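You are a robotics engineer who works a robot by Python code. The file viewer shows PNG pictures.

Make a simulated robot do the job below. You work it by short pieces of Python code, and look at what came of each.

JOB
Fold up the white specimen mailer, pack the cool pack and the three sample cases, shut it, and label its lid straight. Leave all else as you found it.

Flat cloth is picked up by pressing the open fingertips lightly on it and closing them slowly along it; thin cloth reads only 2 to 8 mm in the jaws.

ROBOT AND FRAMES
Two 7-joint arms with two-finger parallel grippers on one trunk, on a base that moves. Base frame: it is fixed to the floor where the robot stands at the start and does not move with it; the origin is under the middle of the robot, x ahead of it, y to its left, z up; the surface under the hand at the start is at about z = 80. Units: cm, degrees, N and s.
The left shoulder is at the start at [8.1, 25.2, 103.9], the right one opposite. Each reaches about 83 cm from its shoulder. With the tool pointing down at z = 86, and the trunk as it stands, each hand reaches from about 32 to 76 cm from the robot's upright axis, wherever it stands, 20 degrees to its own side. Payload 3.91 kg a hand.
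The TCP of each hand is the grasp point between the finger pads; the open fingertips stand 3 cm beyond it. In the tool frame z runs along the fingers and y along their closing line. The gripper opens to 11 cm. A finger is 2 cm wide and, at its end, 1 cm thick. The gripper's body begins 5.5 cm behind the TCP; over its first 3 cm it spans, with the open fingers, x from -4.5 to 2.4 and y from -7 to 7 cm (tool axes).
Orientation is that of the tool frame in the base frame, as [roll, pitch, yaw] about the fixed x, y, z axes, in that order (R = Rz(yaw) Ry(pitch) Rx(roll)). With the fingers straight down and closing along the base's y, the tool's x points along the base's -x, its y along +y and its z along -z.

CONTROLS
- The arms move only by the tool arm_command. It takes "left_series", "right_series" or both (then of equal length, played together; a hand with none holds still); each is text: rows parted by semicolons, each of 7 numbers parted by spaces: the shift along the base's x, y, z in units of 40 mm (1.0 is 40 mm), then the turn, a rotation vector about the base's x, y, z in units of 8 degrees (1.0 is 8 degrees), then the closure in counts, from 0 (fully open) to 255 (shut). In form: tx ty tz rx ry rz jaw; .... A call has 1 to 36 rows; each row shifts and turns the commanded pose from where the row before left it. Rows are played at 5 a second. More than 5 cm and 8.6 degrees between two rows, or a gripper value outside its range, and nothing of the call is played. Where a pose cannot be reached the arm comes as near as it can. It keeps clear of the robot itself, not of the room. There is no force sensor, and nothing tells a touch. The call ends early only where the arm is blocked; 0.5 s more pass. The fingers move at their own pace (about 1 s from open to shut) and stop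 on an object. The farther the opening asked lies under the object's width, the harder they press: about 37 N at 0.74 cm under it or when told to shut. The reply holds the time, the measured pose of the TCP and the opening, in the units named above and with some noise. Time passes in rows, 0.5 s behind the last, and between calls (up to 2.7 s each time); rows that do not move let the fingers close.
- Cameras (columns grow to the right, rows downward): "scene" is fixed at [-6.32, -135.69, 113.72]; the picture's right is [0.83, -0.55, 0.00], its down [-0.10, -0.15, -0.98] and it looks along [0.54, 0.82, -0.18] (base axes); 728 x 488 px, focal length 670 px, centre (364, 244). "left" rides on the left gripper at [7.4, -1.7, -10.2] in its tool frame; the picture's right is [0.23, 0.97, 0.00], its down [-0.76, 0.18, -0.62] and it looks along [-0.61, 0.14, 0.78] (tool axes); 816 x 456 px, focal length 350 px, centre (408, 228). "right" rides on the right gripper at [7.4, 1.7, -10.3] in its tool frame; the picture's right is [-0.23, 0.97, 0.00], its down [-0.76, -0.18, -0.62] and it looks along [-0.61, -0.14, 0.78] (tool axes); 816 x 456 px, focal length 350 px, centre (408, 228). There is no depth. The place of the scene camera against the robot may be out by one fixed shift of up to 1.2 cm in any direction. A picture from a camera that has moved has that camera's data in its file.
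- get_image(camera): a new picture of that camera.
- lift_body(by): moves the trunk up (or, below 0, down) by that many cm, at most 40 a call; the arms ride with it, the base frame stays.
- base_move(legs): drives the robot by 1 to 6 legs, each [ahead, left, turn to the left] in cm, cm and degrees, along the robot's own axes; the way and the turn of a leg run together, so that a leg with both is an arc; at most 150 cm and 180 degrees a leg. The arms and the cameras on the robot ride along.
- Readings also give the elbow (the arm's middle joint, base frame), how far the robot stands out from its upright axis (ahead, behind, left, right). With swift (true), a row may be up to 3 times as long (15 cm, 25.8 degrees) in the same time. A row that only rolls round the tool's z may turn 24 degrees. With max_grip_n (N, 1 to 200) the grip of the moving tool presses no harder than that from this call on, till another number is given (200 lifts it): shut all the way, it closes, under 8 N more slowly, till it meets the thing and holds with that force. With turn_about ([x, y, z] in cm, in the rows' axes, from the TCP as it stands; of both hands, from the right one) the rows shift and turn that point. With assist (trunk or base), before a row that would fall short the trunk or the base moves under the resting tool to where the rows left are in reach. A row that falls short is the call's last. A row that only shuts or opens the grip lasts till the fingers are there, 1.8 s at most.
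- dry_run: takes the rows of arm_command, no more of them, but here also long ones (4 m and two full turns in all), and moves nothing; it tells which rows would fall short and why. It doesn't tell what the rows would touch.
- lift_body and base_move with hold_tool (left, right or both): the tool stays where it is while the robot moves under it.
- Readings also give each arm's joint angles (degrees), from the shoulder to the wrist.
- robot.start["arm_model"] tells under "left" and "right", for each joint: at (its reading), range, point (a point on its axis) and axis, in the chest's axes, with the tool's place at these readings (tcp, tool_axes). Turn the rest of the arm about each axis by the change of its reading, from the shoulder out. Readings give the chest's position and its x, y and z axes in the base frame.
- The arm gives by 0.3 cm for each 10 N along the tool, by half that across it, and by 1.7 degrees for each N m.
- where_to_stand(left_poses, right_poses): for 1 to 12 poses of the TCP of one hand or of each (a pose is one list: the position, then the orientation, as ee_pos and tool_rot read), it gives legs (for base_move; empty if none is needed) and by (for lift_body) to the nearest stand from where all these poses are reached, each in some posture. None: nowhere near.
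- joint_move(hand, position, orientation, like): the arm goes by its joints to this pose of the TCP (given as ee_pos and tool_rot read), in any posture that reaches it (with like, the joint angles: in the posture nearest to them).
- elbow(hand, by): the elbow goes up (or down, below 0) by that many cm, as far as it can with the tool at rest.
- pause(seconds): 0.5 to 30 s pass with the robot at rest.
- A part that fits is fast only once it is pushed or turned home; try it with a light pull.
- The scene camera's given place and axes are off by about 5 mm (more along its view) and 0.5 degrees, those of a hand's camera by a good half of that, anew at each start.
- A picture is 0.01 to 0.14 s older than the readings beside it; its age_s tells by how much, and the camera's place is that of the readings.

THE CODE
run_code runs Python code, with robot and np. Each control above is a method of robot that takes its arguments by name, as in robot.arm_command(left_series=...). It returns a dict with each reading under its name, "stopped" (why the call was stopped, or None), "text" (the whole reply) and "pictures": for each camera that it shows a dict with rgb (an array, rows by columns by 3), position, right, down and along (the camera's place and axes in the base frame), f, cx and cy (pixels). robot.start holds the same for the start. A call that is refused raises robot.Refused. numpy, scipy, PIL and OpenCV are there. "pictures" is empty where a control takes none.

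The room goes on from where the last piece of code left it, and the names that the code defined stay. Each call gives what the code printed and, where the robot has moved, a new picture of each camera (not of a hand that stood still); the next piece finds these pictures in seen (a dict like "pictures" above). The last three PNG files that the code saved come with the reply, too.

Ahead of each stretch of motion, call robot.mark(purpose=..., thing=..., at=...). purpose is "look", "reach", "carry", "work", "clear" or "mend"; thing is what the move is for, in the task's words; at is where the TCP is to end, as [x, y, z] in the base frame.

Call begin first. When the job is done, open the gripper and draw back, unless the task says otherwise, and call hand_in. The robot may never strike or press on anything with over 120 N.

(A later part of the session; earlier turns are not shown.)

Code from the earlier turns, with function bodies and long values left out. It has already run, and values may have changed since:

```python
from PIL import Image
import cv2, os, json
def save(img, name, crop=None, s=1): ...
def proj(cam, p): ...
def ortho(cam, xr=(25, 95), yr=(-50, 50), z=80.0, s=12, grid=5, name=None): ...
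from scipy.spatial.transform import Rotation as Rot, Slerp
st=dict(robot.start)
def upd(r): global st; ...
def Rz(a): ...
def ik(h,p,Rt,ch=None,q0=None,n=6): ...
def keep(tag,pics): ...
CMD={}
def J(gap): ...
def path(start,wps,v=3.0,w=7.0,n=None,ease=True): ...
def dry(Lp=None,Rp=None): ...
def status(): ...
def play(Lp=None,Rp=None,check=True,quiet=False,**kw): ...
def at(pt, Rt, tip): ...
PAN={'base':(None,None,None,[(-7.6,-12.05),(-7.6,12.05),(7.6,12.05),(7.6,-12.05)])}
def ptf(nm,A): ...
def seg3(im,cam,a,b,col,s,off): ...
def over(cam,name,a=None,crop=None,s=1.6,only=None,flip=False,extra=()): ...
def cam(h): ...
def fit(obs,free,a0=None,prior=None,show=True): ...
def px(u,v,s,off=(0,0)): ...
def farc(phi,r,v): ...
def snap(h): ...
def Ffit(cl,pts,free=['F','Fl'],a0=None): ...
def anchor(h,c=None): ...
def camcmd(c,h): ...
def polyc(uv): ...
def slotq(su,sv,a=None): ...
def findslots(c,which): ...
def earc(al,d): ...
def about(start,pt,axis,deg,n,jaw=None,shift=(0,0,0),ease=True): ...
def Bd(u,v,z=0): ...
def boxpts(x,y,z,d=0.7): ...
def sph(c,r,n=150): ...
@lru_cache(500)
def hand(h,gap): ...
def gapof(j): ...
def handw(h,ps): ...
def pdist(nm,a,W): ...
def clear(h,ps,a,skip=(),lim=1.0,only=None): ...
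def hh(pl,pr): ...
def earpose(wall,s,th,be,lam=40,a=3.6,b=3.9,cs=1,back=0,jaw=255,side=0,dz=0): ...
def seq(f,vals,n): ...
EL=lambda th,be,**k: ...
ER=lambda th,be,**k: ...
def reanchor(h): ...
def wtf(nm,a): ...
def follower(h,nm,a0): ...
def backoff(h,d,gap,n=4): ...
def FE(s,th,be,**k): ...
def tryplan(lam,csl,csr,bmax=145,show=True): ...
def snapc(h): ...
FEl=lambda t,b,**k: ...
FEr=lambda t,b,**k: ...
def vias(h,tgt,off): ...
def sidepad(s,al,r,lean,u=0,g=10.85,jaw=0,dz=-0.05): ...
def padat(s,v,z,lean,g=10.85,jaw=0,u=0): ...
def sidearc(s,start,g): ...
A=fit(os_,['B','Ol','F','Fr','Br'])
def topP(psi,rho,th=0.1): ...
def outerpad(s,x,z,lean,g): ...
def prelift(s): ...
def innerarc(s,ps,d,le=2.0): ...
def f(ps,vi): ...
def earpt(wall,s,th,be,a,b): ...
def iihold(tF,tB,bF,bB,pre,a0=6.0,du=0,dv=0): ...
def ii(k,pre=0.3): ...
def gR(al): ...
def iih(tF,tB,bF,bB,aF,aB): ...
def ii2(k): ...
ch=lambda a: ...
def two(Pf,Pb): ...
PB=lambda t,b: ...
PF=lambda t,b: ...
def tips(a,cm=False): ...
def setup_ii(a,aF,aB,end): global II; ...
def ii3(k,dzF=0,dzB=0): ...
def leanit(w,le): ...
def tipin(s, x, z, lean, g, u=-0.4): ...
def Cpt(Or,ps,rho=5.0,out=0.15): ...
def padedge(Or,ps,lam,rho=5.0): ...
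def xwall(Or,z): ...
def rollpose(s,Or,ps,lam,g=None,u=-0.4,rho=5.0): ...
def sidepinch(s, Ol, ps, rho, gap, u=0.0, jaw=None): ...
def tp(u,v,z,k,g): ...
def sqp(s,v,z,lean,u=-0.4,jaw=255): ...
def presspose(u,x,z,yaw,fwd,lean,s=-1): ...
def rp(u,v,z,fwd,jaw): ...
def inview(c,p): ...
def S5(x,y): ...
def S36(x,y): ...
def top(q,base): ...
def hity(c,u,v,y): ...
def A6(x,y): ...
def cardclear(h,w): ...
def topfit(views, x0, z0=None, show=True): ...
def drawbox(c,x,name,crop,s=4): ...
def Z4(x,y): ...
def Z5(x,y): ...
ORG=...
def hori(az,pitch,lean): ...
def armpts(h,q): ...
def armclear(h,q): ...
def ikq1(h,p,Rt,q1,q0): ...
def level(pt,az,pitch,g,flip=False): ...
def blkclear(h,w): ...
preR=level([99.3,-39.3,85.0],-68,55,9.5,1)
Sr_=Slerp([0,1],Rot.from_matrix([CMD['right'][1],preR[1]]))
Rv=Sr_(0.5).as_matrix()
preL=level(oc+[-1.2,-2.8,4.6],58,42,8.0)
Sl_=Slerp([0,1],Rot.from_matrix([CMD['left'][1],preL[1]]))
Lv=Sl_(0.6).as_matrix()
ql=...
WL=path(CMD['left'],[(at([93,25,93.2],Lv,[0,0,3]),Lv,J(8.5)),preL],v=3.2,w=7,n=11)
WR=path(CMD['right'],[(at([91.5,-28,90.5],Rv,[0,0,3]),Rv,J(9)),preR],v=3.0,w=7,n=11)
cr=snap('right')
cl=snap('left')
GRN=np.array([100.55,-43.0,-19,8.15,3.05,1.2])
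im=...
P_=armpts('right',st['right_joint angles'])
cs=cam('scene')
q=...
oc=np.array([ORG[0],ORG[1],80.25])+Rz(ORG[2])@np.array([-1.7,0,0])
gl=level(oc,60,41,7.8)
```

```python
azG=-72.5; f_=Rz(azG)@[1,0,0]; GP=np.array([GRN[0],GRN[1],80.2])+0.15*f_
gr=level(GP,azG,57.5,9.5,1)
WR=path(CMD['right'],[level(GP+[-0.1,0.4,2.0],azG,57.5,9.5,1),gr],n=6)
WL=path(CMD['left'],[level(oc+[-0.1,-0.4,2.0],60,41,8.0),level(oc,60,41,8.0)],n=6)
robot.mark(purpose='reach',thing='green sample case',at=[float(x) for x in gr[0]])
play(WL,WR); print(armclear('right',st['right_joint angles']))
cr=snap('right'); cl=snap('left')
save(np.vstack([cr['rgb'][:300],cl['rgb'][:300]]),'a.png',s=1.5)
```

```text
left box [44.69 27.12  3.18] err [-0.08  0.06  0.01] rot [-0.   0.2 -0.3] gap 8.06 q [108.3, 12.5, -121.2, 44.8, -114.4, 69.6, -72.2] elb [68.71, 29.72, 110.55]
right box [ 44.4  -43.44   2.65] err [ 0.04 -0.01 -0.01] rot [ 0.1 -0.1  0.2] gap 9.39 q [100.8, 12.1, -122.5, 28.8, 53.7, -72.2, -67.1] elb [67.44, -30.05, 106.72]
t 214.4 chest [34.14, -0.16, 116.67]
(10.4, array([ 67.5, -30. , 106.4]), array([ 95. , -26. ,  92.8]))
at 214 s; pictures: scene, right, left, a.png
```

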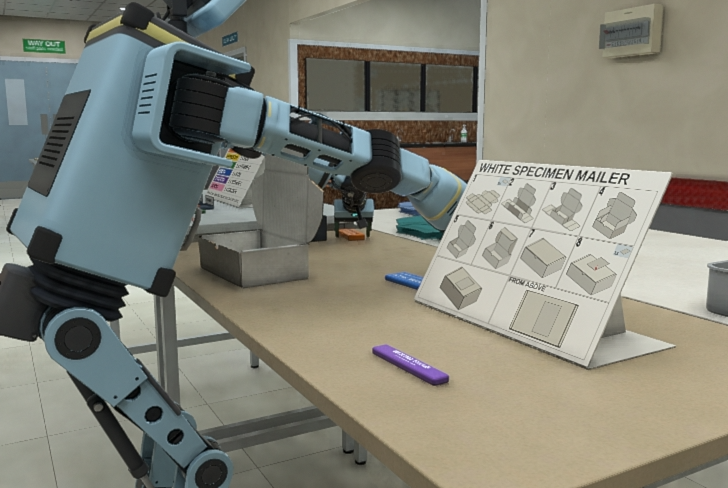

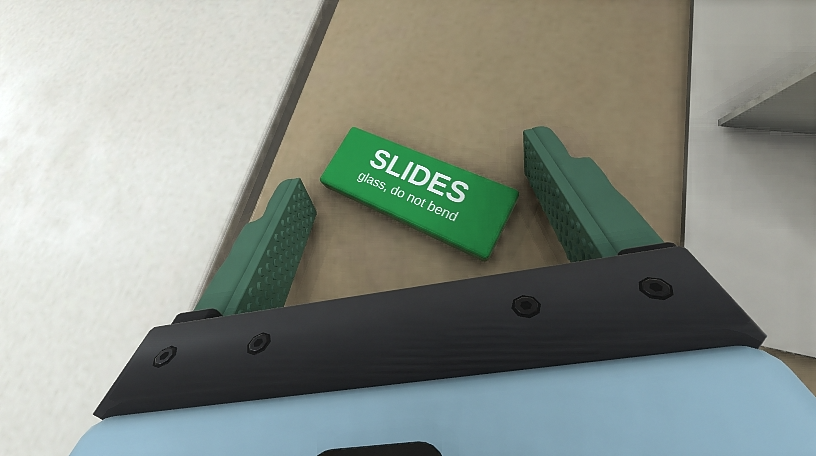

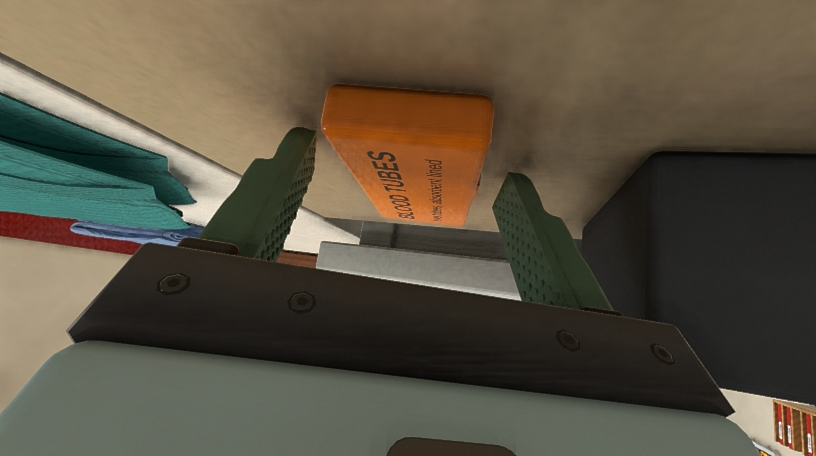

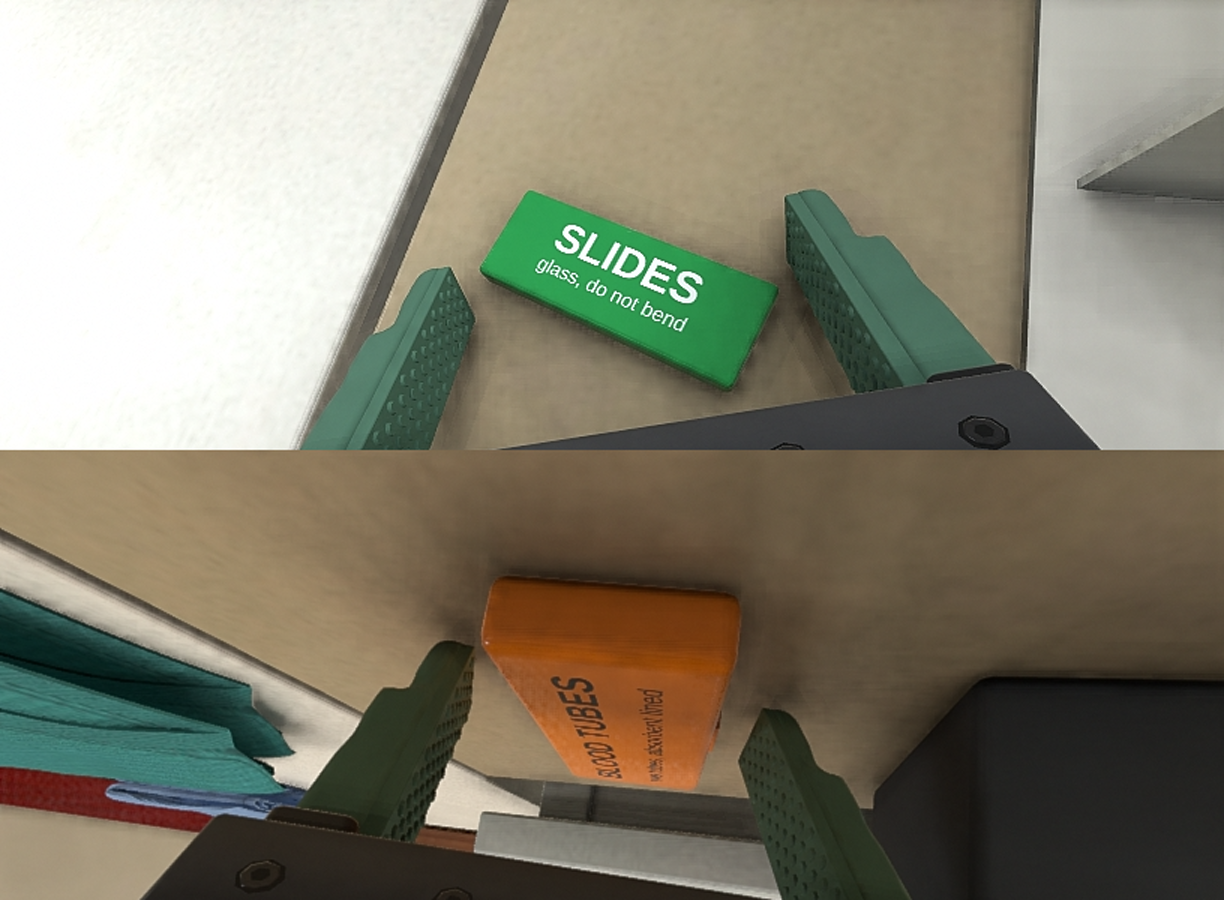

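```python
pl,Rl,_=CMD['left']; pr,Rr,_=CMD['right']
WR=[[pr,Rr,J(g)] for g in(8.4,7.4,6.4,5.4,4.4,3.4)]+[[pr,Rr,255]]
WL=[[pl,Rl,J(g)] for g in(7.4,6.8,6.2,5.6,5.0,4.4)]+[[pl,Rl,255]]
play(WL,WR,max_grip_n=6)
cr=snap('right'); cl=snap('left')
save(np.vstack([cr['rgb'][:300],cl['rgb'][:300]]),'a.png',s=1.5)
```

```text
left box [44.69 27.12  3.14] err [-0.08  0.06 -0.03] rot [-0.   0.1 -0. ] gap 5.24 q [108.2, 12.6, -121.2, 45.0, -114.6, 69.5, -71.8] elb [68.71, 29.72, 110.55]
right box [ 44.41 -43.46   2.69] err [ 0.05 -0.03  0.03] rot [ 0.3 -0.1  0.2] gap 3.15 q [100.9, 12.4, -122.3, 29.3, 53.4, -72.3, -66.8] elb [67.56, -30.02, 106.36]
t 219.7 chest [34.15, -0.17, 116.67]
at 220 s; pictures: scene, right, left, a.png
```

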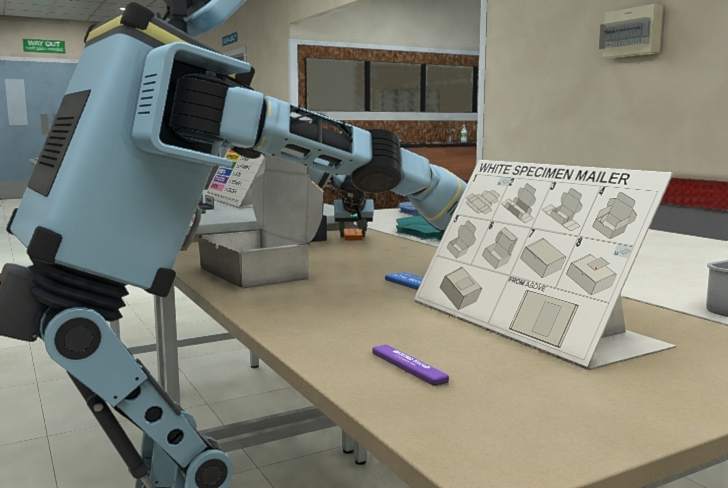

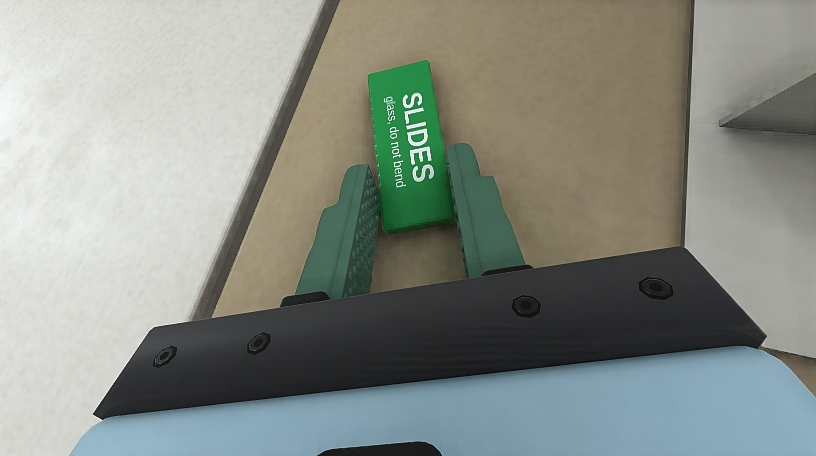

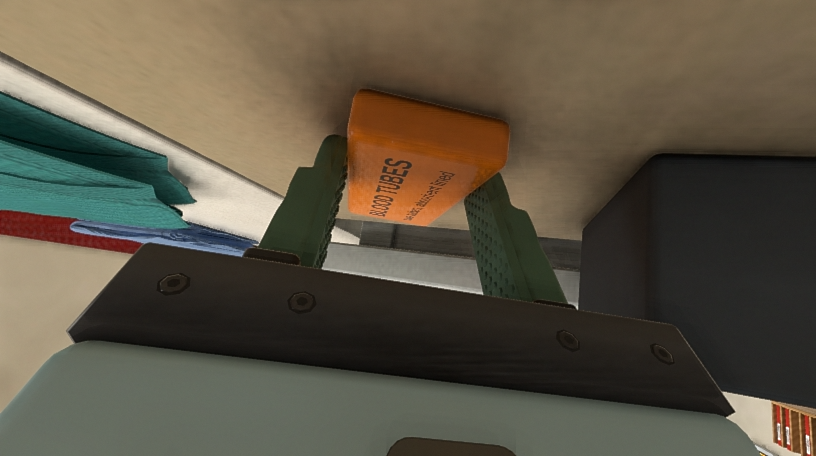

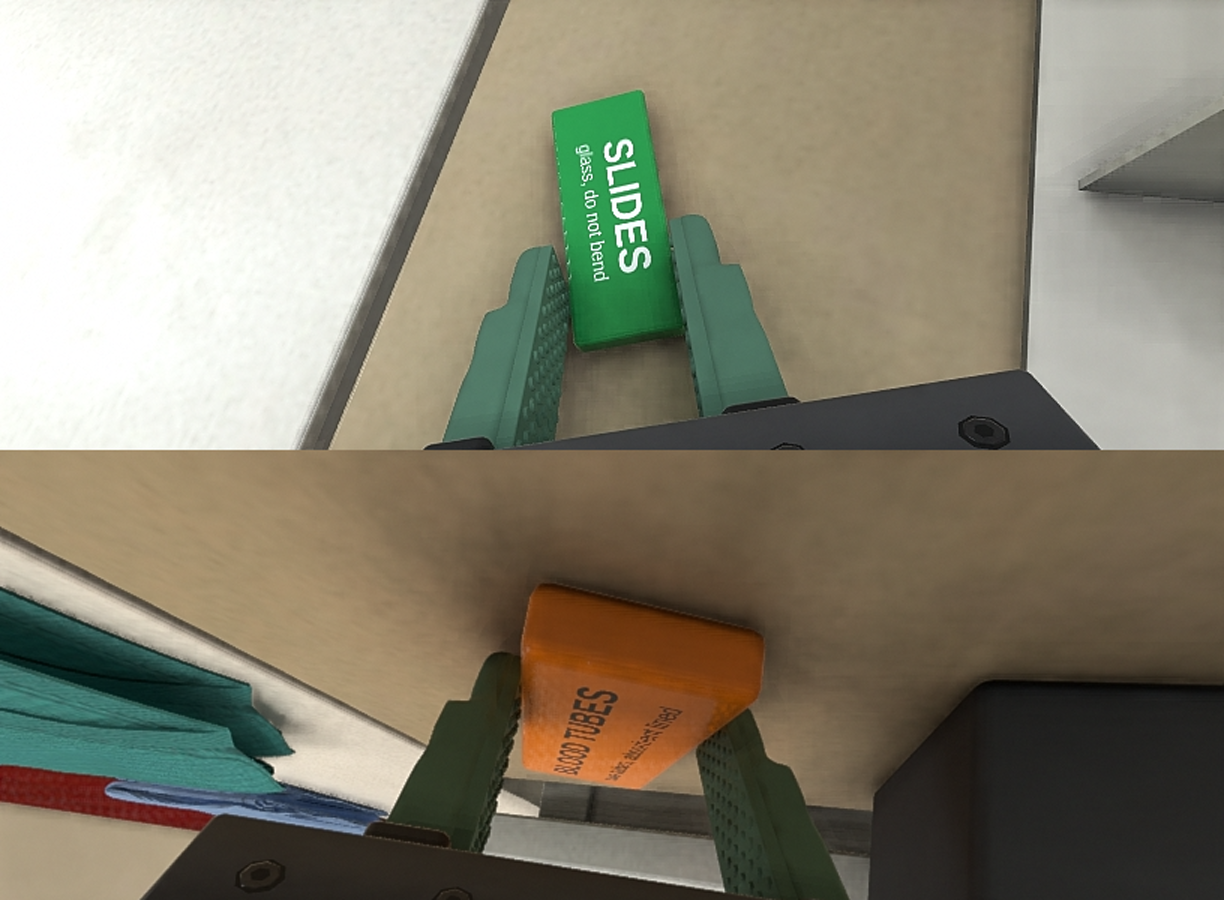

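```python
def drawout(p0,p1,az,pi0,pi1,flip,n):
    def f(k):
        w=level(np.array(p0)*(1-k)+np.array(p1)*k,az,pi0+(pi1-pi0)*k,0,flip); w[2]=255; return w
    return seq(f,[(0,),(1,)],n)
WR=drawout(GP,[92.5,-26.5,80.2],azG,57.5,6,1,10); WL=drawout(oc,[92.5,18.5,80.22],60,41,7,0,10)
q=np.array(st['right_joint angles']); ql=np.array(st['left_joint angles'])
for w,l in zip(WR,WL):
    q,e_=ik('right',w[0],w[1],q0=q,n=1); ql,el=ik('left',l[0],l[1],q0=ql,n=1)
    print(min(cardclear('right',w).values()),armclear('right',q)[0],round(e_,1),'| L',min(blkclear('left',l[:2]+[J(5.2)]).values()),armpts('left',ql)[3].round(0),round(el,1))
robot.mark(purpose='carry',thing='green and orange sample cases',at=[float(x) for x in WR[-1][0]])
play(WL,WR); print(armclear('right',st['right_joint angles']))
cr=snap('right'); cl=snap('left')
save(np.vstack([cr['rgb'][:300],cl['rgb'][:300]]),'a.png',s=1.5)
```

```text
12.2 10.3 0.0 | L 2.7 [ 69.  30. 111.] 0.0
11.7 9.8 0.0 | L 3.1 [ 69.  31. 111.] 0.0
11.2 9.6 0.0 | L 3.1 [ 69.  31. 112.] 0.0
10.8 9.4 0.0 | L 3.3 [ 69.  32. 112.] 0.0
10.4 9.3 0.0 | L 3.8 [ 68.  32. 112.] 0.0
9.9 9.2 0.0 | L 4.5 [ 68.  33. 112.] 0.0
9.5 9.0 0.0 | L 5.1 [ 68.  33. 112.] 0.0
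9.1 8.8 0.0 | L 5.6 [ 68.  34. 112.] 0.0
8.7 8.6 0.0 | L 6.3 [ 68.  34. 112.] 0.0
8.5 8.5 0.0 | L 6.6 [ 68.  34. 112.] 0.0
left box [36.77 16.87  3.68] err [-0.08  0.06  0.36] rot [ 0.1 -0.2 -0. ] gap 5.31 q [109.4, 21.7, -106.4, 63.8, -93.6, 73.0, -75.3] elb [68.25, 34.58, 111.78]
right box [ 36.97 -29.3    3.37] err [-0.01  0.08  0.08] rot [0.1 0.  0.1] gap 3.17 q [106.8, 29.0, -101.6, 62.4, 85.1, -75.0, -72.3] elb [66.05, -38.81, 110.76]
t 222.3 chest [34.2, -0.13, 116.73]
(8.6, array([ 66. , -39. , 111.2]), array([ 92.2, -25.2, 102.3]))
at 222 s; pictures: scene, right, left, a.png
```

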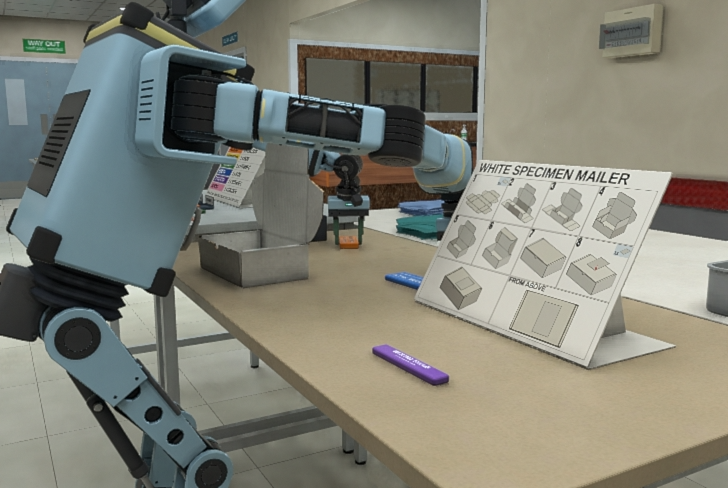

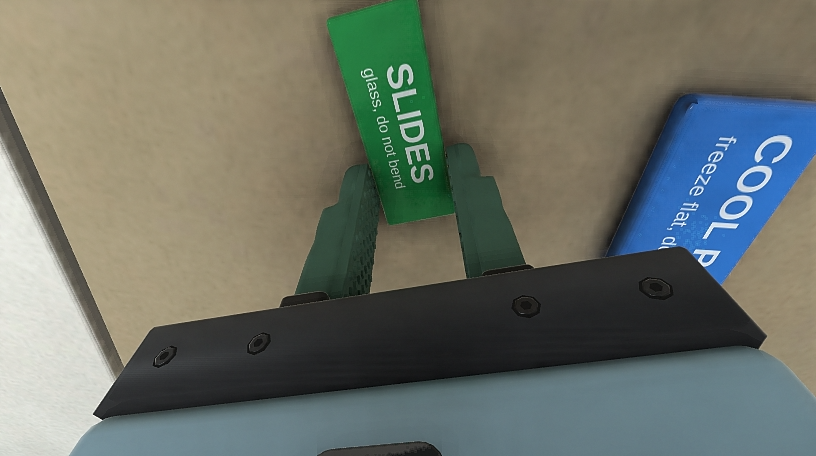

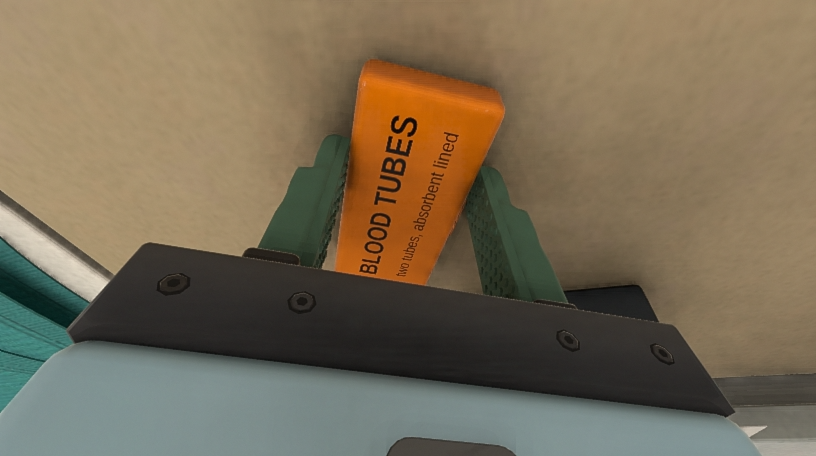

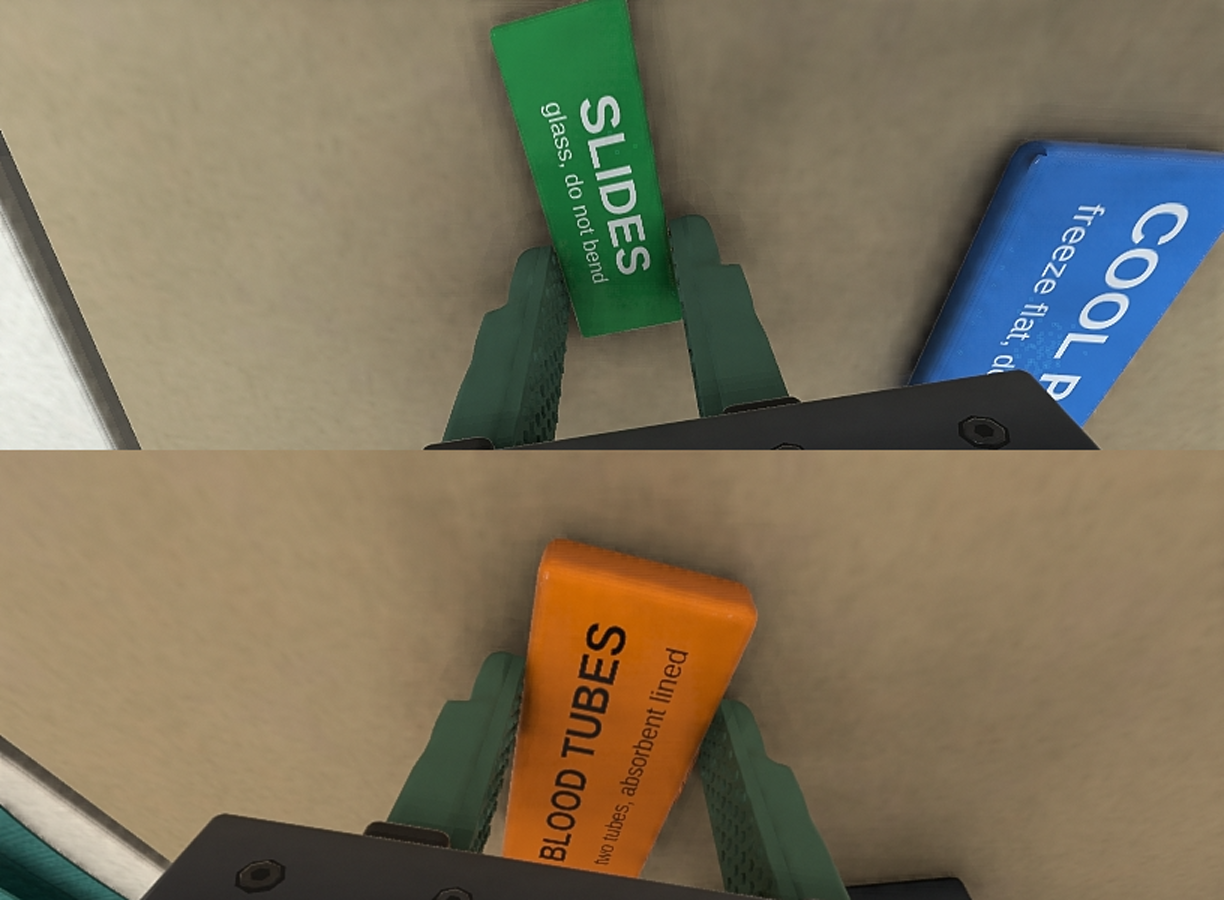

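```python
print(PAN)
for k,v in st.items():
    if k!='text': print(k,v)
cs=snap('scene'); cl=snap('left'); cr=snap('right')
Image.fromarray(np.asarray(cs['rgb']).astype(np.uint8)).resize((1456,976),Image.BICUBIC).save('s.png')
Image.fromarray(np.asarray(cl['rgb']).astype(np.uint8)).resize((1224,684),Image.BICUBIC).save('l.png')
Image.fromarray(np.asarray(cr['rgb']).astype(np.uint8)).resize((1224,684),Image.BICUBIC).save('r.png')
```

```text
11.7), (-15.0, -11.7)]), 'Fl': ('F', (0, 11.7), (1, 0), [(-7.9, 11.7), (-7.9, 18.5), (-8.3, 18.9), (-13.3, 18.9), (-14.5, 16.5), (-14.85, 11.7)]), 'Fr': ('F', (0, -11.7), (-1, 0), [(-7.9, -11.7), (-7.9, -18.5), (-8.3, -18.9), (-13.3, -18.9), (-14.5, -16.5), (-14.85, -11.7)]), 'B': ('base', (7.6, 0), (0, -1), [(7.6, -11.7), (7.6, 11.7), (15.0, 11.7), (15.0, -11.7)]), 'Bl': ('B', (0, 11.7), (1, 0), [(7.9, 11.7), (7.9, 18.5), (8.3, 18.9), (13.3, 18.9), (14.5, 16.5), (14.85, 11.7)]), 'Br': ('B', (0, -11.7), (-1, 0), [(7.9, -11.7), (7.9, -18.5), (8.3, -18.9), (13.3, -18.9), (14.5, -16.5), (14.85, -11.7)]), 'lid': ('B', (15.05, 0), (0, -1), [(15.05, -10.95), (15.05, 10.95), (30.15, 10.95), (30.15, -10.95)]), 'T': ('lid', (30.15, 0), (0, -1), [(30.15, -10.55), (35, -10.55), (36.6, -9.8), (37.3, -8.2), (37.3, 8.2), (36.6, 9.8), (35, 10.55), (30.15, 10.55)]), 'Wl': ('lid', (0, 10.95), (1, 0), [(15.25, 10.95), (16, 13), (18, 15.2), (21.6, 17.45), (27.3, 17.45), (29.6, 10.95)]), 'Ol': ('base', (0, 12.05), (1, 0), [(-7.75, 12.05), (-7.75, 19.55), (7.75, 19.55), (7.75, 12.05)]), 'Sl': ('Ol', (0, 19.55), (1, 0), [(-7.35, 19.55), (-7.35, 20.15), (7.35, 20.15), (7.35, 19.55)]), 'Il': ('Sl', (0, 20.15), (1, 0), [(-7.35, 20.15), (-7.05, 27.5), (7.05, 27.5), (7.35, 20.15)]), 'Wr': ('lid', (0, -10.95), (-1, 0), [(15.25, -10.95), (16, -13), (18, -15.2),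 (21.6, -17.45), (27.3, -17.45), (29.6, -10.95)]), 'Or': ('base', (0, -12.05), (-1, 0), [(-7.75, -12.05), (-7.75, -19.55), (7.75, -19.55), (7.75, -12.05)]), 'Sr': ('Or', (0, -19.55), (-1, 0), [(-7.35, -19.55), (-7.35, -20.15), (7.35, -20.15), (7.35, -19.55)]), 'Ir': ('Sr', (0, -20.15), (-1, 0), [(-7.35, -20.15), (-7.05, -27.5), (7.05, -27.5), (7.35, -20.15)])}
stopped None
time 222.3
left_ee_pos [92.73, 19.1, 83.68]
left_tool_rot [-179.9, 7.2, -120.0]
left_finger_gap 5.31
left_joint angles [109.4, 21.7, -106.4, 63.8, -93.6, 73.0, -75.3]
left_elbow [68.25, 34.58, 111.78]
right_ee_pos [92.69, -27.07, 83.37]
right_tool_rot [-180.0, -5.9, -72.4]
right_finger_gap 3.17
right_joint angles [106.8, 29.0, -101.6, 62.4, 85.1, -75.0, -72.3]
right_elbow [66.05, -38.81, 110.76]
trunk travel left (down, up) [-42.0, 9.4]
robot x, y, heading [30.34, 0.12, -0.4]
stands out [68.5, 28.3, 42.6, 46.1]
chest position [34.2, -0.13, 116.73]
chest axes [[0.9091, -0.0042, -0.4165], [0.0046, 1.0, 0.0], [0.4165, -0.0019, 0.9091]]
pictures {'scene': {'position': array([  -6.32, -135.69,  113.72]), 'right': array([ 0.8338, -0.552 ,  0.    ]), 'down': array([-0.1004, -0.1517, -0.9833]), 'along': array([ 0.5428,  0.8199, -0.182 ]), 'f': 670.4, 'cx': 364.0, 'cy': 244.0, 'age_s': 0.101, 'rgb': array([[[106, 109, 101],
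        [107, 109, 102],
        [106, 107, 101],
        ...,
        [144, 139, 120],
        [142, 138, 119],
        [144, 140, 120]],

       [[107, 110, 102],
        [106, 109, 102],
        [105, 107, 101],
        ...,
        [144, 140, 120],
        [144, 140, 120],
        [145, 140, 121]],

       [[106, 108, 100],
        [106, 108, 101],
        [ 99, 101,  94],
        ...,
        [143, 139, 120],
        [143, 139, 120],
        [145, 140, 121]],

       ...,

       [[ 96, 120, 125],
        [ 98, 121, 126],
        [ 98, 120, 126],
        ...,
        [138, 138, 125],
        [138, 138, 125],
        [139, 138, 125]],

       [[ 95, 120, 125],
        [ 97, 121, 126],
        [ 97, 120, 126],
        ...,
        [139, 139, 125],
        [139, 138, 125],
        [139, 139, 126]],

       [[ 97, 121, 127],
        [ 98, 121, 126],
        [ 97, 121, 126],
        ...,
        [139, 139, 126],
        [139, 139, 126],
        [139, 139, 126]]], shape=(488, 728, 3), dtype=uint8)}, 'right': {'position': array([ 43.27, -28.39, 106.01]), 'right': array([0.2262, 0.9741, 0.0014]), 'down': array([ 0.7612, -0.1777,  0.6237]), 'along': array([ 0.6078, -0.14  , -0.7817]), 'f': 349.8, 'cx': 408.0, 'cy': 228.0, 'age_s': 0.029, 'rgb': array([[[163, 151, 122],
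        [161, 150, 122],
        [163, 151, 123],
        ...,
        [176, 181, 177],
        [176, 181, 178],
        [174, 179, 177]],

       [[163, 152, 124],
        [163, 152, 124],
        [163, 151, 123],
        ...,
        [179, 183, 179],
        [178, 183, 180],
        [179, 182, 180]],

       [[163, 153, 125],
        [161, 151, 122],
        [164, 153, 125],
        ...,
        [181, 184, 180],
        [180, 184, 181],
        [181, 184, 182]],

       ...,

       [[ 60,  64,  64],
        [ 61,  65,  64],
        [ 60,  65,  64],
        ...,
        [ 87, 111, 121],
        [ 87, 111, 121],
        [ 87, 112, 123]],

       [[ 61,  65,  64],
        [ 61,  65,  64],
        [ 61,  65,  64],
        ...,
        [ 87, 111, 122],
        [ 87, 111, 122],
        [ 87, 112, 122]],

       [[ 61,  64,  64],
        [ 61,  64,  63],
        [ 59,  63,  62],
        ...,
        [ 87, 111, 123],
        [ 87, 112, 123],
        [ 88, 113, 123]]], shape=(456, 816, 3), dtype=uint8)}, 'left': {'position': array([ 40.75,  10.66, 104.44]), 'right': array([-2.261e-01,  9.740e-01, -3.000e-04]), 'down': array([0.7606, 0.1768, 0.6248]), 'along': array([ 0.6086,  0.1411, -0.7808]), 'f': 349.8, 'cx': 408.0, 'cy': 228.0, 'age_s': 0.027, 'rgb': array([[[190, 182, 167],
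        [188, 181, 165],
        [188, 180, 164],
        ...,
        [176, 168, 147],
        [176, 167, 147],
        [176, 167, 148]],

       [[192, 184, 168],
        [191, 183, 167],
        [191, 183, 167],
        ...,
        [176, 168, 147],
        [177, 168, 148],
        [176, 167, 148]],

       [[195, 187, 170],
        [197, 188, 172],
        [196, 187, 171],
        ...,
        [176, 168, 147],
        [175, 166, 146],
        [178, 168, 148]],

       ...,

       [[ 87, 104, 105],
        [ 86, 103, 104],
        [ 87, 103, 105],
        ...,
        [187, 186, 176],
        [187, 186, 176],
        [186, 185, 176]],

       [[ 87, 104, 105],
        [ 86, 103, 104],
        [ 86, 103, 104],
        ...,
        [185, 185, 175],
        [186, 185, 176],
        [187, 187, 177]],

       [[ 86, 103, 104],
        [ 86, 103, 104],
        [ 87, 104, 105],
        ...,
        [187, 186, 177],
        [186, 185, 176],
        [185, 185, 175]]], shape=(456, 816, 3), dtype=uint8)}}
arm_model {'left': {'at': [114.28, 28.55, -62.01, 106.92, -91.38, 114.77, -103.96], 'range': [[-66.0, 170.0], [-23.0, 147.0], [-147.0, 147.0], [2.0, 144.0], [-164.0, 164.0], [-115.0, 115.0], [-172.0, 172.0]], 'point': [[2.0, 18.2, 0.0], [2.0, 25.2, 0.0], [9.99, 29.97, 3.61], [29.22, 38.78, 13.82], [31.2, 30.81, 20.01], [30.16, 12.4, 29.83], [33.21, 12.4, 25.25]], 'axis': [[0.0, -1.0, 0.0], [-0.4112, 0.0, 0.9116], [-0.8007, -0.4779, -0.3612], [0.5675, -0.4123, -0.7127], [0.0497, 0.8812, -0.4702], [0.808, 0.2413, 0.5375], [-0.5539, -0.0001, 0.8326]], 'slides': [False, False, False, False, False, False, False], 'tcp': [40.69, 12.4, 14.01], 'tool_axes': [[-0.8326, 0.0, -0.5539], [-0.0001, 1.0, 0.0], [0.5539, 0.0001, -0.8326]]}, 'right': {'at': [113.98, 51.92, -57.87, 104.32, 90.06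, -115.17, 50.71], 'range': [[-66.0, 170.0], [-23.0, 147.0], [-147.0, 147.0], [2.0, 144.0], [-164.0, 164.0], [-115.0, 115.0], [-172.0, 172.0]], 'point': [[2.0, -18.2, 0.0], [2.0, -25.2, 0.0], [7.63, -33.06, 2.5], [21.93, -49.83, 10.61], [26.23, -44.84, 18.5], [31.27, -30.2, 32.53], [34.32, -30.21, 27.95]], 'axis': [[0.0, -1.0, 0.0], [0.4065, 0.0, -0.9137], [0.5635, -0.7871, 0.2507], [-0.7267, -0.3281, 0.6035], [0.2412, 0.7007, 0.6714], [0.6439, -0.6332, 0.4295], [0.5546, -0.0005, -0.8321]], 'slides': [False, False, False, False, False, False, False], 'tcp': [41.81, -30.21, 16.72], 'tool_axes': [[-0.8321, 0.0, -0.5546], [0.0002, 1.0, -0.0004], [0.5546, -0.0005, -0.8321]]}}
left joints allow a turn about the tool's z of [90.0, -250.0]
right joints allow a turn about the tool's z of [240.0, -100.0]
left hand out of reach, approached as far as the arm can row 16 (row 16: joint 3, 5 at its end (1 is at the shoulder); short by 0.3 cm and 2.0 degrees)
at 222 s; pictures: s.png, l.png, r.png
```

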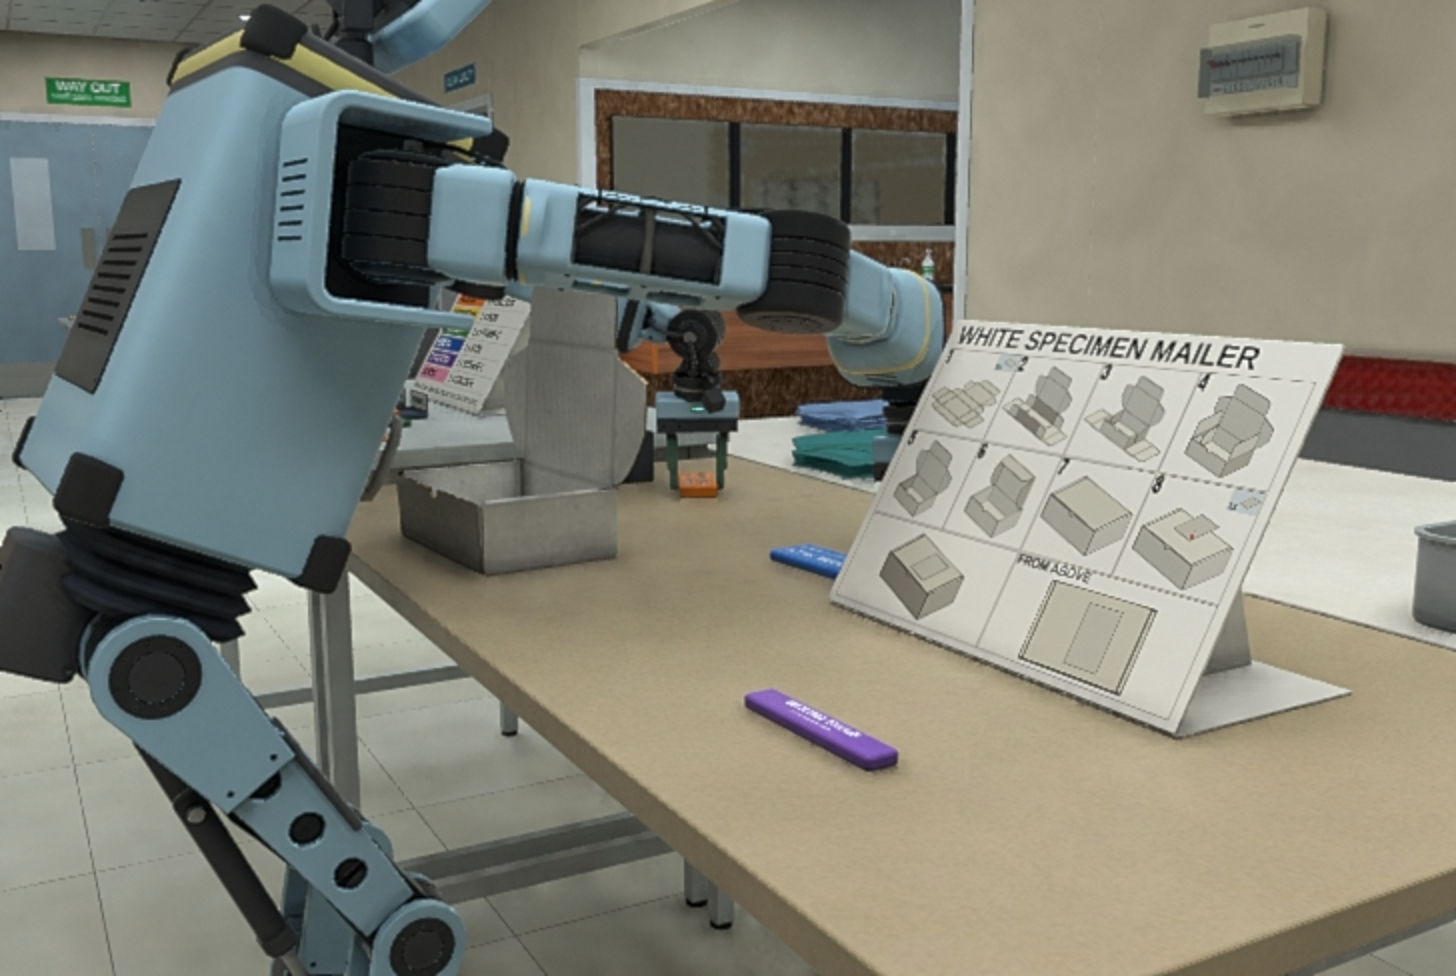

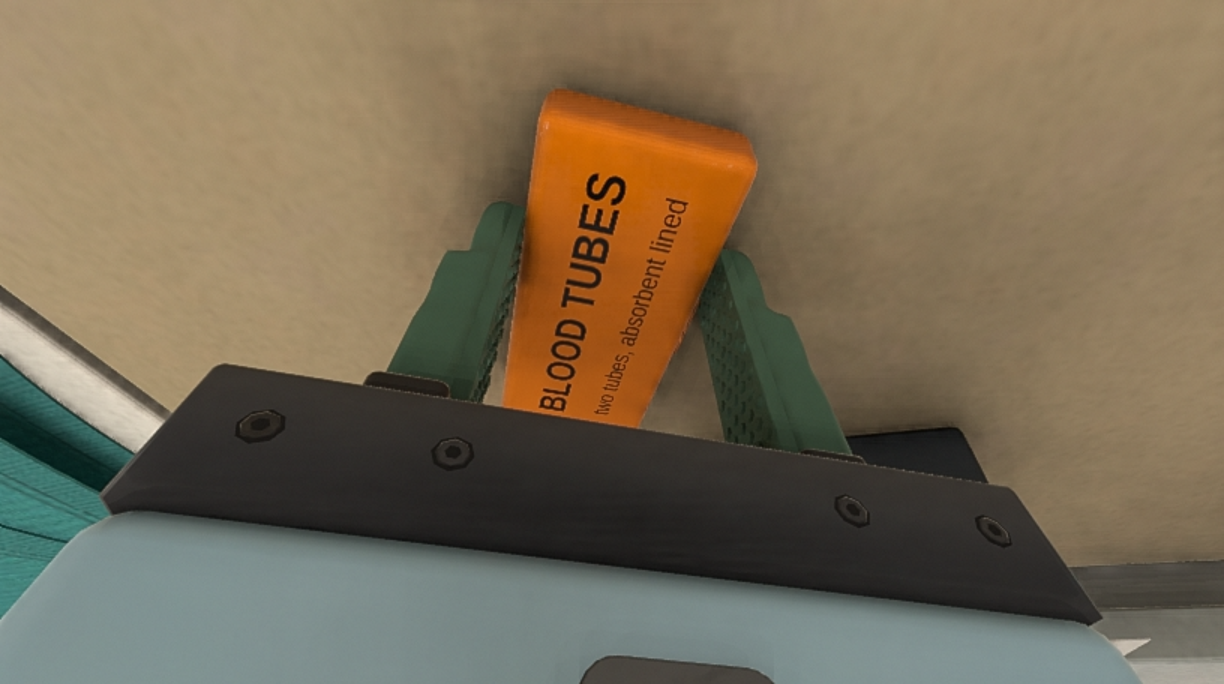

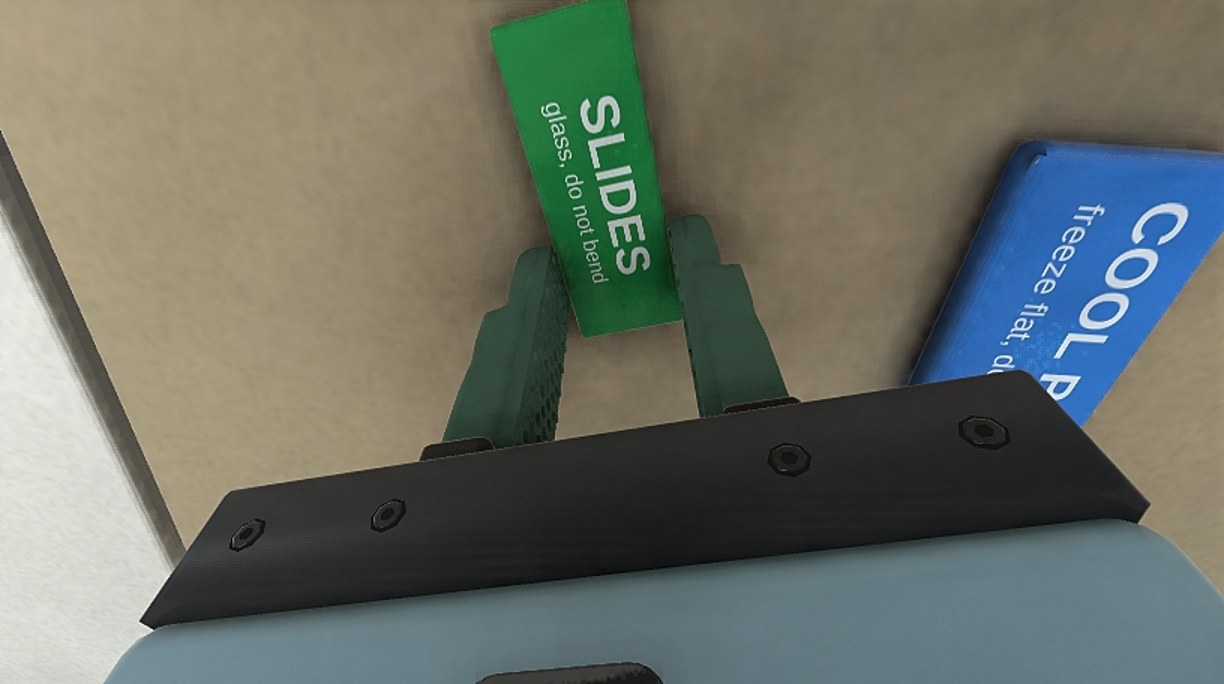

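```python
def lv(pt,az,pitch,flip=False,jaw=255):
    w=level(pt,az,pitch,0,flip); w[2]=jaw; return w
Rp=path(CMD['right'],[lv([92.5,-25.6,83],-72.5,6,1),lv([91,-23,88.5],-62,6,1),lv([88,-22.5,92],-48,6,1)],v=2.6,n=9)
Lp=path(CMD['left'],[lv([92.3,18.5,83.5],60,7),lv([90.5,21,90],50,7),lv([86,28,93],30,7)],v=2.6,n=9)
print(dry(Lp,Rp))
q=st['right_joint angles']
for w in Rp:
    q,e=ik('right',w[0],w[1],q0=q,n=1); print(w[0].round(1),armclear('right',q),cardclear('right',w))
for w in Lp: print(w[0].round(1),blkclear('left',w))
```

```text
every row is in reach
[ 92.7 -26.9  84.2] (8.8, array([ 66. , -39.1, 111.5]), array([ 92.1, -25. , 103.1])) {'f+': 16.5, 'f-': 17.9, 'body': 11.3, 'cam': 10.0, 'wrist': 8.6}
[ 92.7 -26.3  85.9] (9.4, array([ 66.1, -39.2, 112.4]), array([ 92.1, -24.4, 104.8])) {'f+': 16.3, 'f-': 17.7, 'body': 11.3, 'cam': 9.5, 'wrist': 8.8}
[ 92.6 -25.6  87.5] (10.2, array([ 66.1, -39.3, 113.2]), array([ 91.9, -23.7, 106.4])) {'f+': 16.2, 'f-': 17.5, 'body': 11.3, 'cam': 9.4, 'wrist': 9.3}
[ 92.2 -24.7  89.2] (11.1, array([ 66.1, -39.5, 114.1]), array([ 91.4, -22.8, 108.1])) {'f+': 16.2, 'f-': 17.5, 'body': 11.5, 'cam': 9.3, 'wrist': 10.0}
[ 91.7 -23.9  90.7] (12.0, array([ 66. , -39.7, 114.9]), array([ 90.8, -22.1, 109.6])) {'f+': 16.1, 'f-': 17.4, 'body': 11.7, 'cam': 9.1, 'wrist': 10.6}
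[ 91.1 -23.5  92.1] (12.7, array([ 65.8, -40.2, 115.7]), array([ 90.1, -21.8, 111. ])) {'f+': 15.8, 'f-': 17.1, 'body': 11.6, 'cam': 9.0, 'wrist': 11.1}
[ 90.2 -23.2  93.4] (13.5, array([ 65.4, -41. , 116.4]), array([ 89.1, -21.6, 112.3])) {'f+': 15.4, 'f-': 16.8, 'body': 11.4, 'cam': 8.9, 'wrist': 11.4}
[ 89.1 -23.   94.6] (14.3, array([ 64.9, -41.9, 117. ]), array([ 87.8, -21.5, 113.4])) {'f+': 15.0, 'f-': 16.3, 'body': 11.0, 'cam': 8.8, 'wrist': 11.8}
[ 88.5 -23.   95.1] (14.7, array([ 64.6, -42.4, 117.3]), array([ 87.1, -21.5, 114. ])) {'f+': 14.7, 'f-': 16.1, 'body': 10.8, 'cam': 8.7, 'wrist': 11.9}
[92.8 19.  84.5] {'f+': 10.3, 'f-': 10.8, 'body': 7.1, 'cam': 19.3, 'wrist': 14.8}
[92.6 19.  86.9] {'f+': 10.3, 'f-': 10.8, 'body': 8.5, 'cam': 20.6, 'wrist': 16.6}
[92.2 19.5 89.3] {'f+': 9.9, 'f-': 10.4, 'body': 10.0, 'cam': 21.7, 'wrist': 18.4}
[91.6 20.5 91.6] {'f+': 9.2, 'f-': 9.6, 'body': 11.5, 'cam': 22.1, 'wrist': 19.8}
[90.8 21.6 93.3] {'f+': 8.7, 'f-': 9.1, 'body': 12.6, 'cam': 22.1, 'wrist': 20.7}
[89.9 23.1 94.4] {'f+': 8.1, 'f-': 8.5, 'body': 13.5, 'cam': 21.6, 'wrist': 21.3}
[88.7 24.9 95.4] {'f+': 7.4, 'f-': 7.8, 'body': 14.1, 'cam': 20.9, 'wrist': 21.6}
[87.3 27.1 96. ] {'f+': 6.8, 'f-': 7.0, 'body': 14.2, 'cam': 19.9, 'wrist': 21.6}
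[86.5 28.3 96.1] {'f+': 6.5, 'f-': 6.7, 'body': 14.1, 'cam': 19.4, 'wrist': 21.6}
at 222 s; pictures: scene
```

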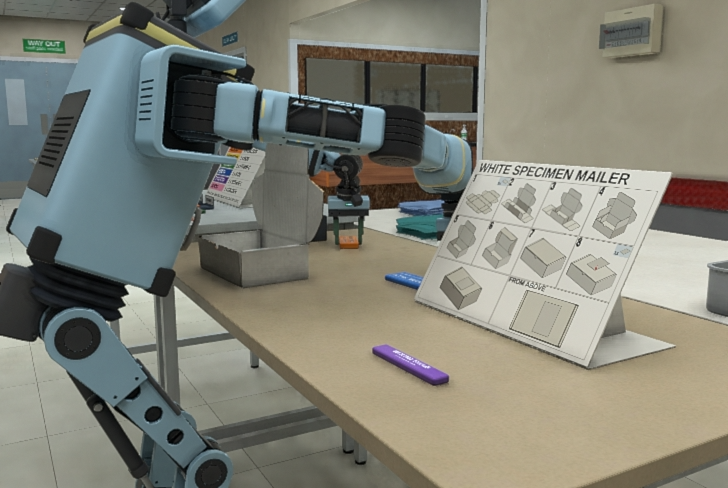

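```python
robot.mark(purpose='carry',thing='slide case and blood tube case',at=[round(float(v),1) for v in Rp[-1][0]])
play(Lp,Rp,max_grip_n=13)
```

```text
left box [30.32 25.95 16.17] err [-0.21 -0.1   0.07] rot [-0.1 -0.   0.1] gap 5.25 q [123.7, 46.4, -104.5, 93.6, -91.1, 80.0, -102.6] elb [61.31, 47.07, 119.17]
right box [ 32.75 -25.3   15.19] err [ 0.03 -0.04  0.1 ] rot [ 0.1 -0.1 -0.1] gap 3.12 q [117.9, 35.9, -98.4, 85.0, 87.2, -84.3, -82.8] elb [64.53, -42.51, 117.06]
t 224.4 chest [34.25, -0.14, 116.74]
at 224 s; pictures: scene, right, left
```

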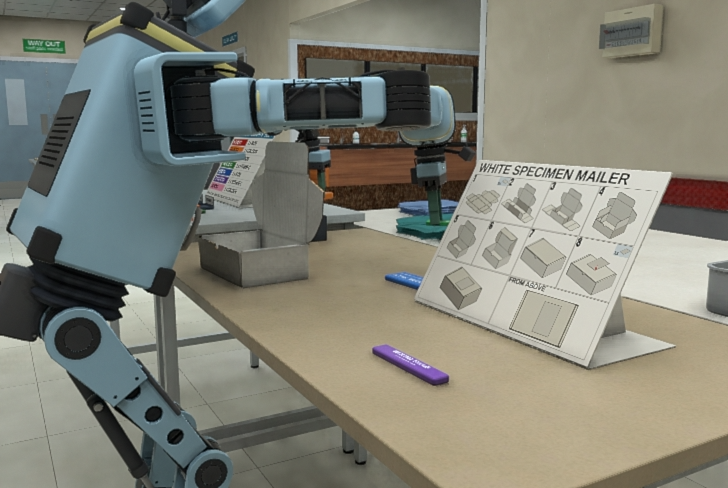

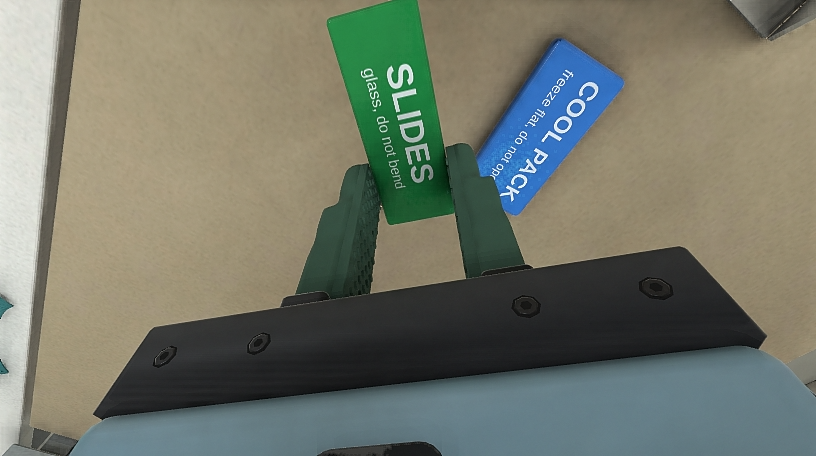

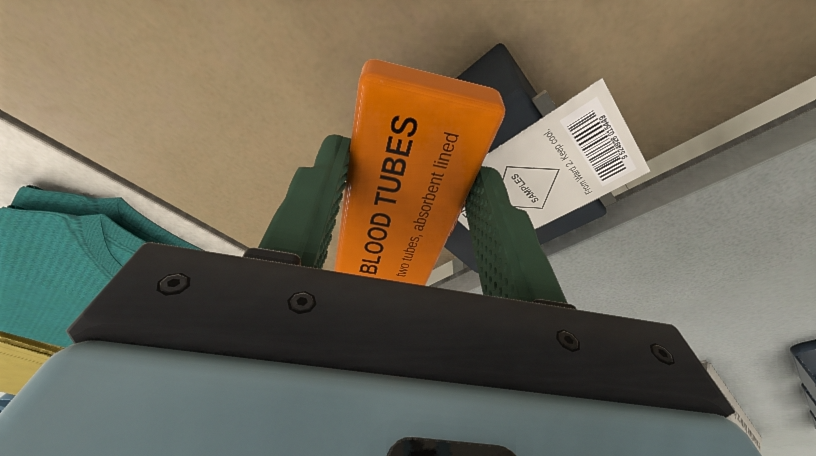

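```python
keep('lifted',{'left':cam('left'),'right':cam('right')})
robot.mark(purpose='carry',thing='slide case and blood tube case',at=[75.0,-23.0,95.1])
r=upd(robot.base_move(legs=[[-13.5,0,0]])); print(r['stopped'],st['robot x, y, heading'])
reanchor('left'); reanchor('right'); status()
```

```text
None [16.56, 0.07, -0.2]
left reading [73.09 28.19 95.99] cam [73.2  28.09 96.12] fk [73.05 28.28 96.15] old [86.54 28.31 96.1 ]
  rot [-0.1  -0.09  0.1 ]
right reading [ 75.06 -23.1   94.99] cam [ 75.09 -22.86  94.98] fk [ 75.01 -23.02  95.05] old [ 88.46 -23.01  95.09]
  rot [ 0.22 -0.08 -0.32]
left box [17.08 25.86 15.99] err [-0.02  0.   -0.1 ] rot [ 0.  0. -0.] gap 5.25 q [123.7, 46.3, -104.5, 93.5, -91.1, 80.0, -102.5] elb [47.47, 47.26, 119.11]
right box [ 19.32 -25.42  14.99] err [ 0.   -0.11 -0.02] rot [0.1 0.1 0. ] gap 3.12 q [117.9, 35.8, -98.4, 84.8, 87.3, -84.3, -82.8] elb [50.94, -42.37, 117.22]
t 226.3 chest [20.83, 0.03, 116.76]
at 226 s; pictures: scene, right, left
```

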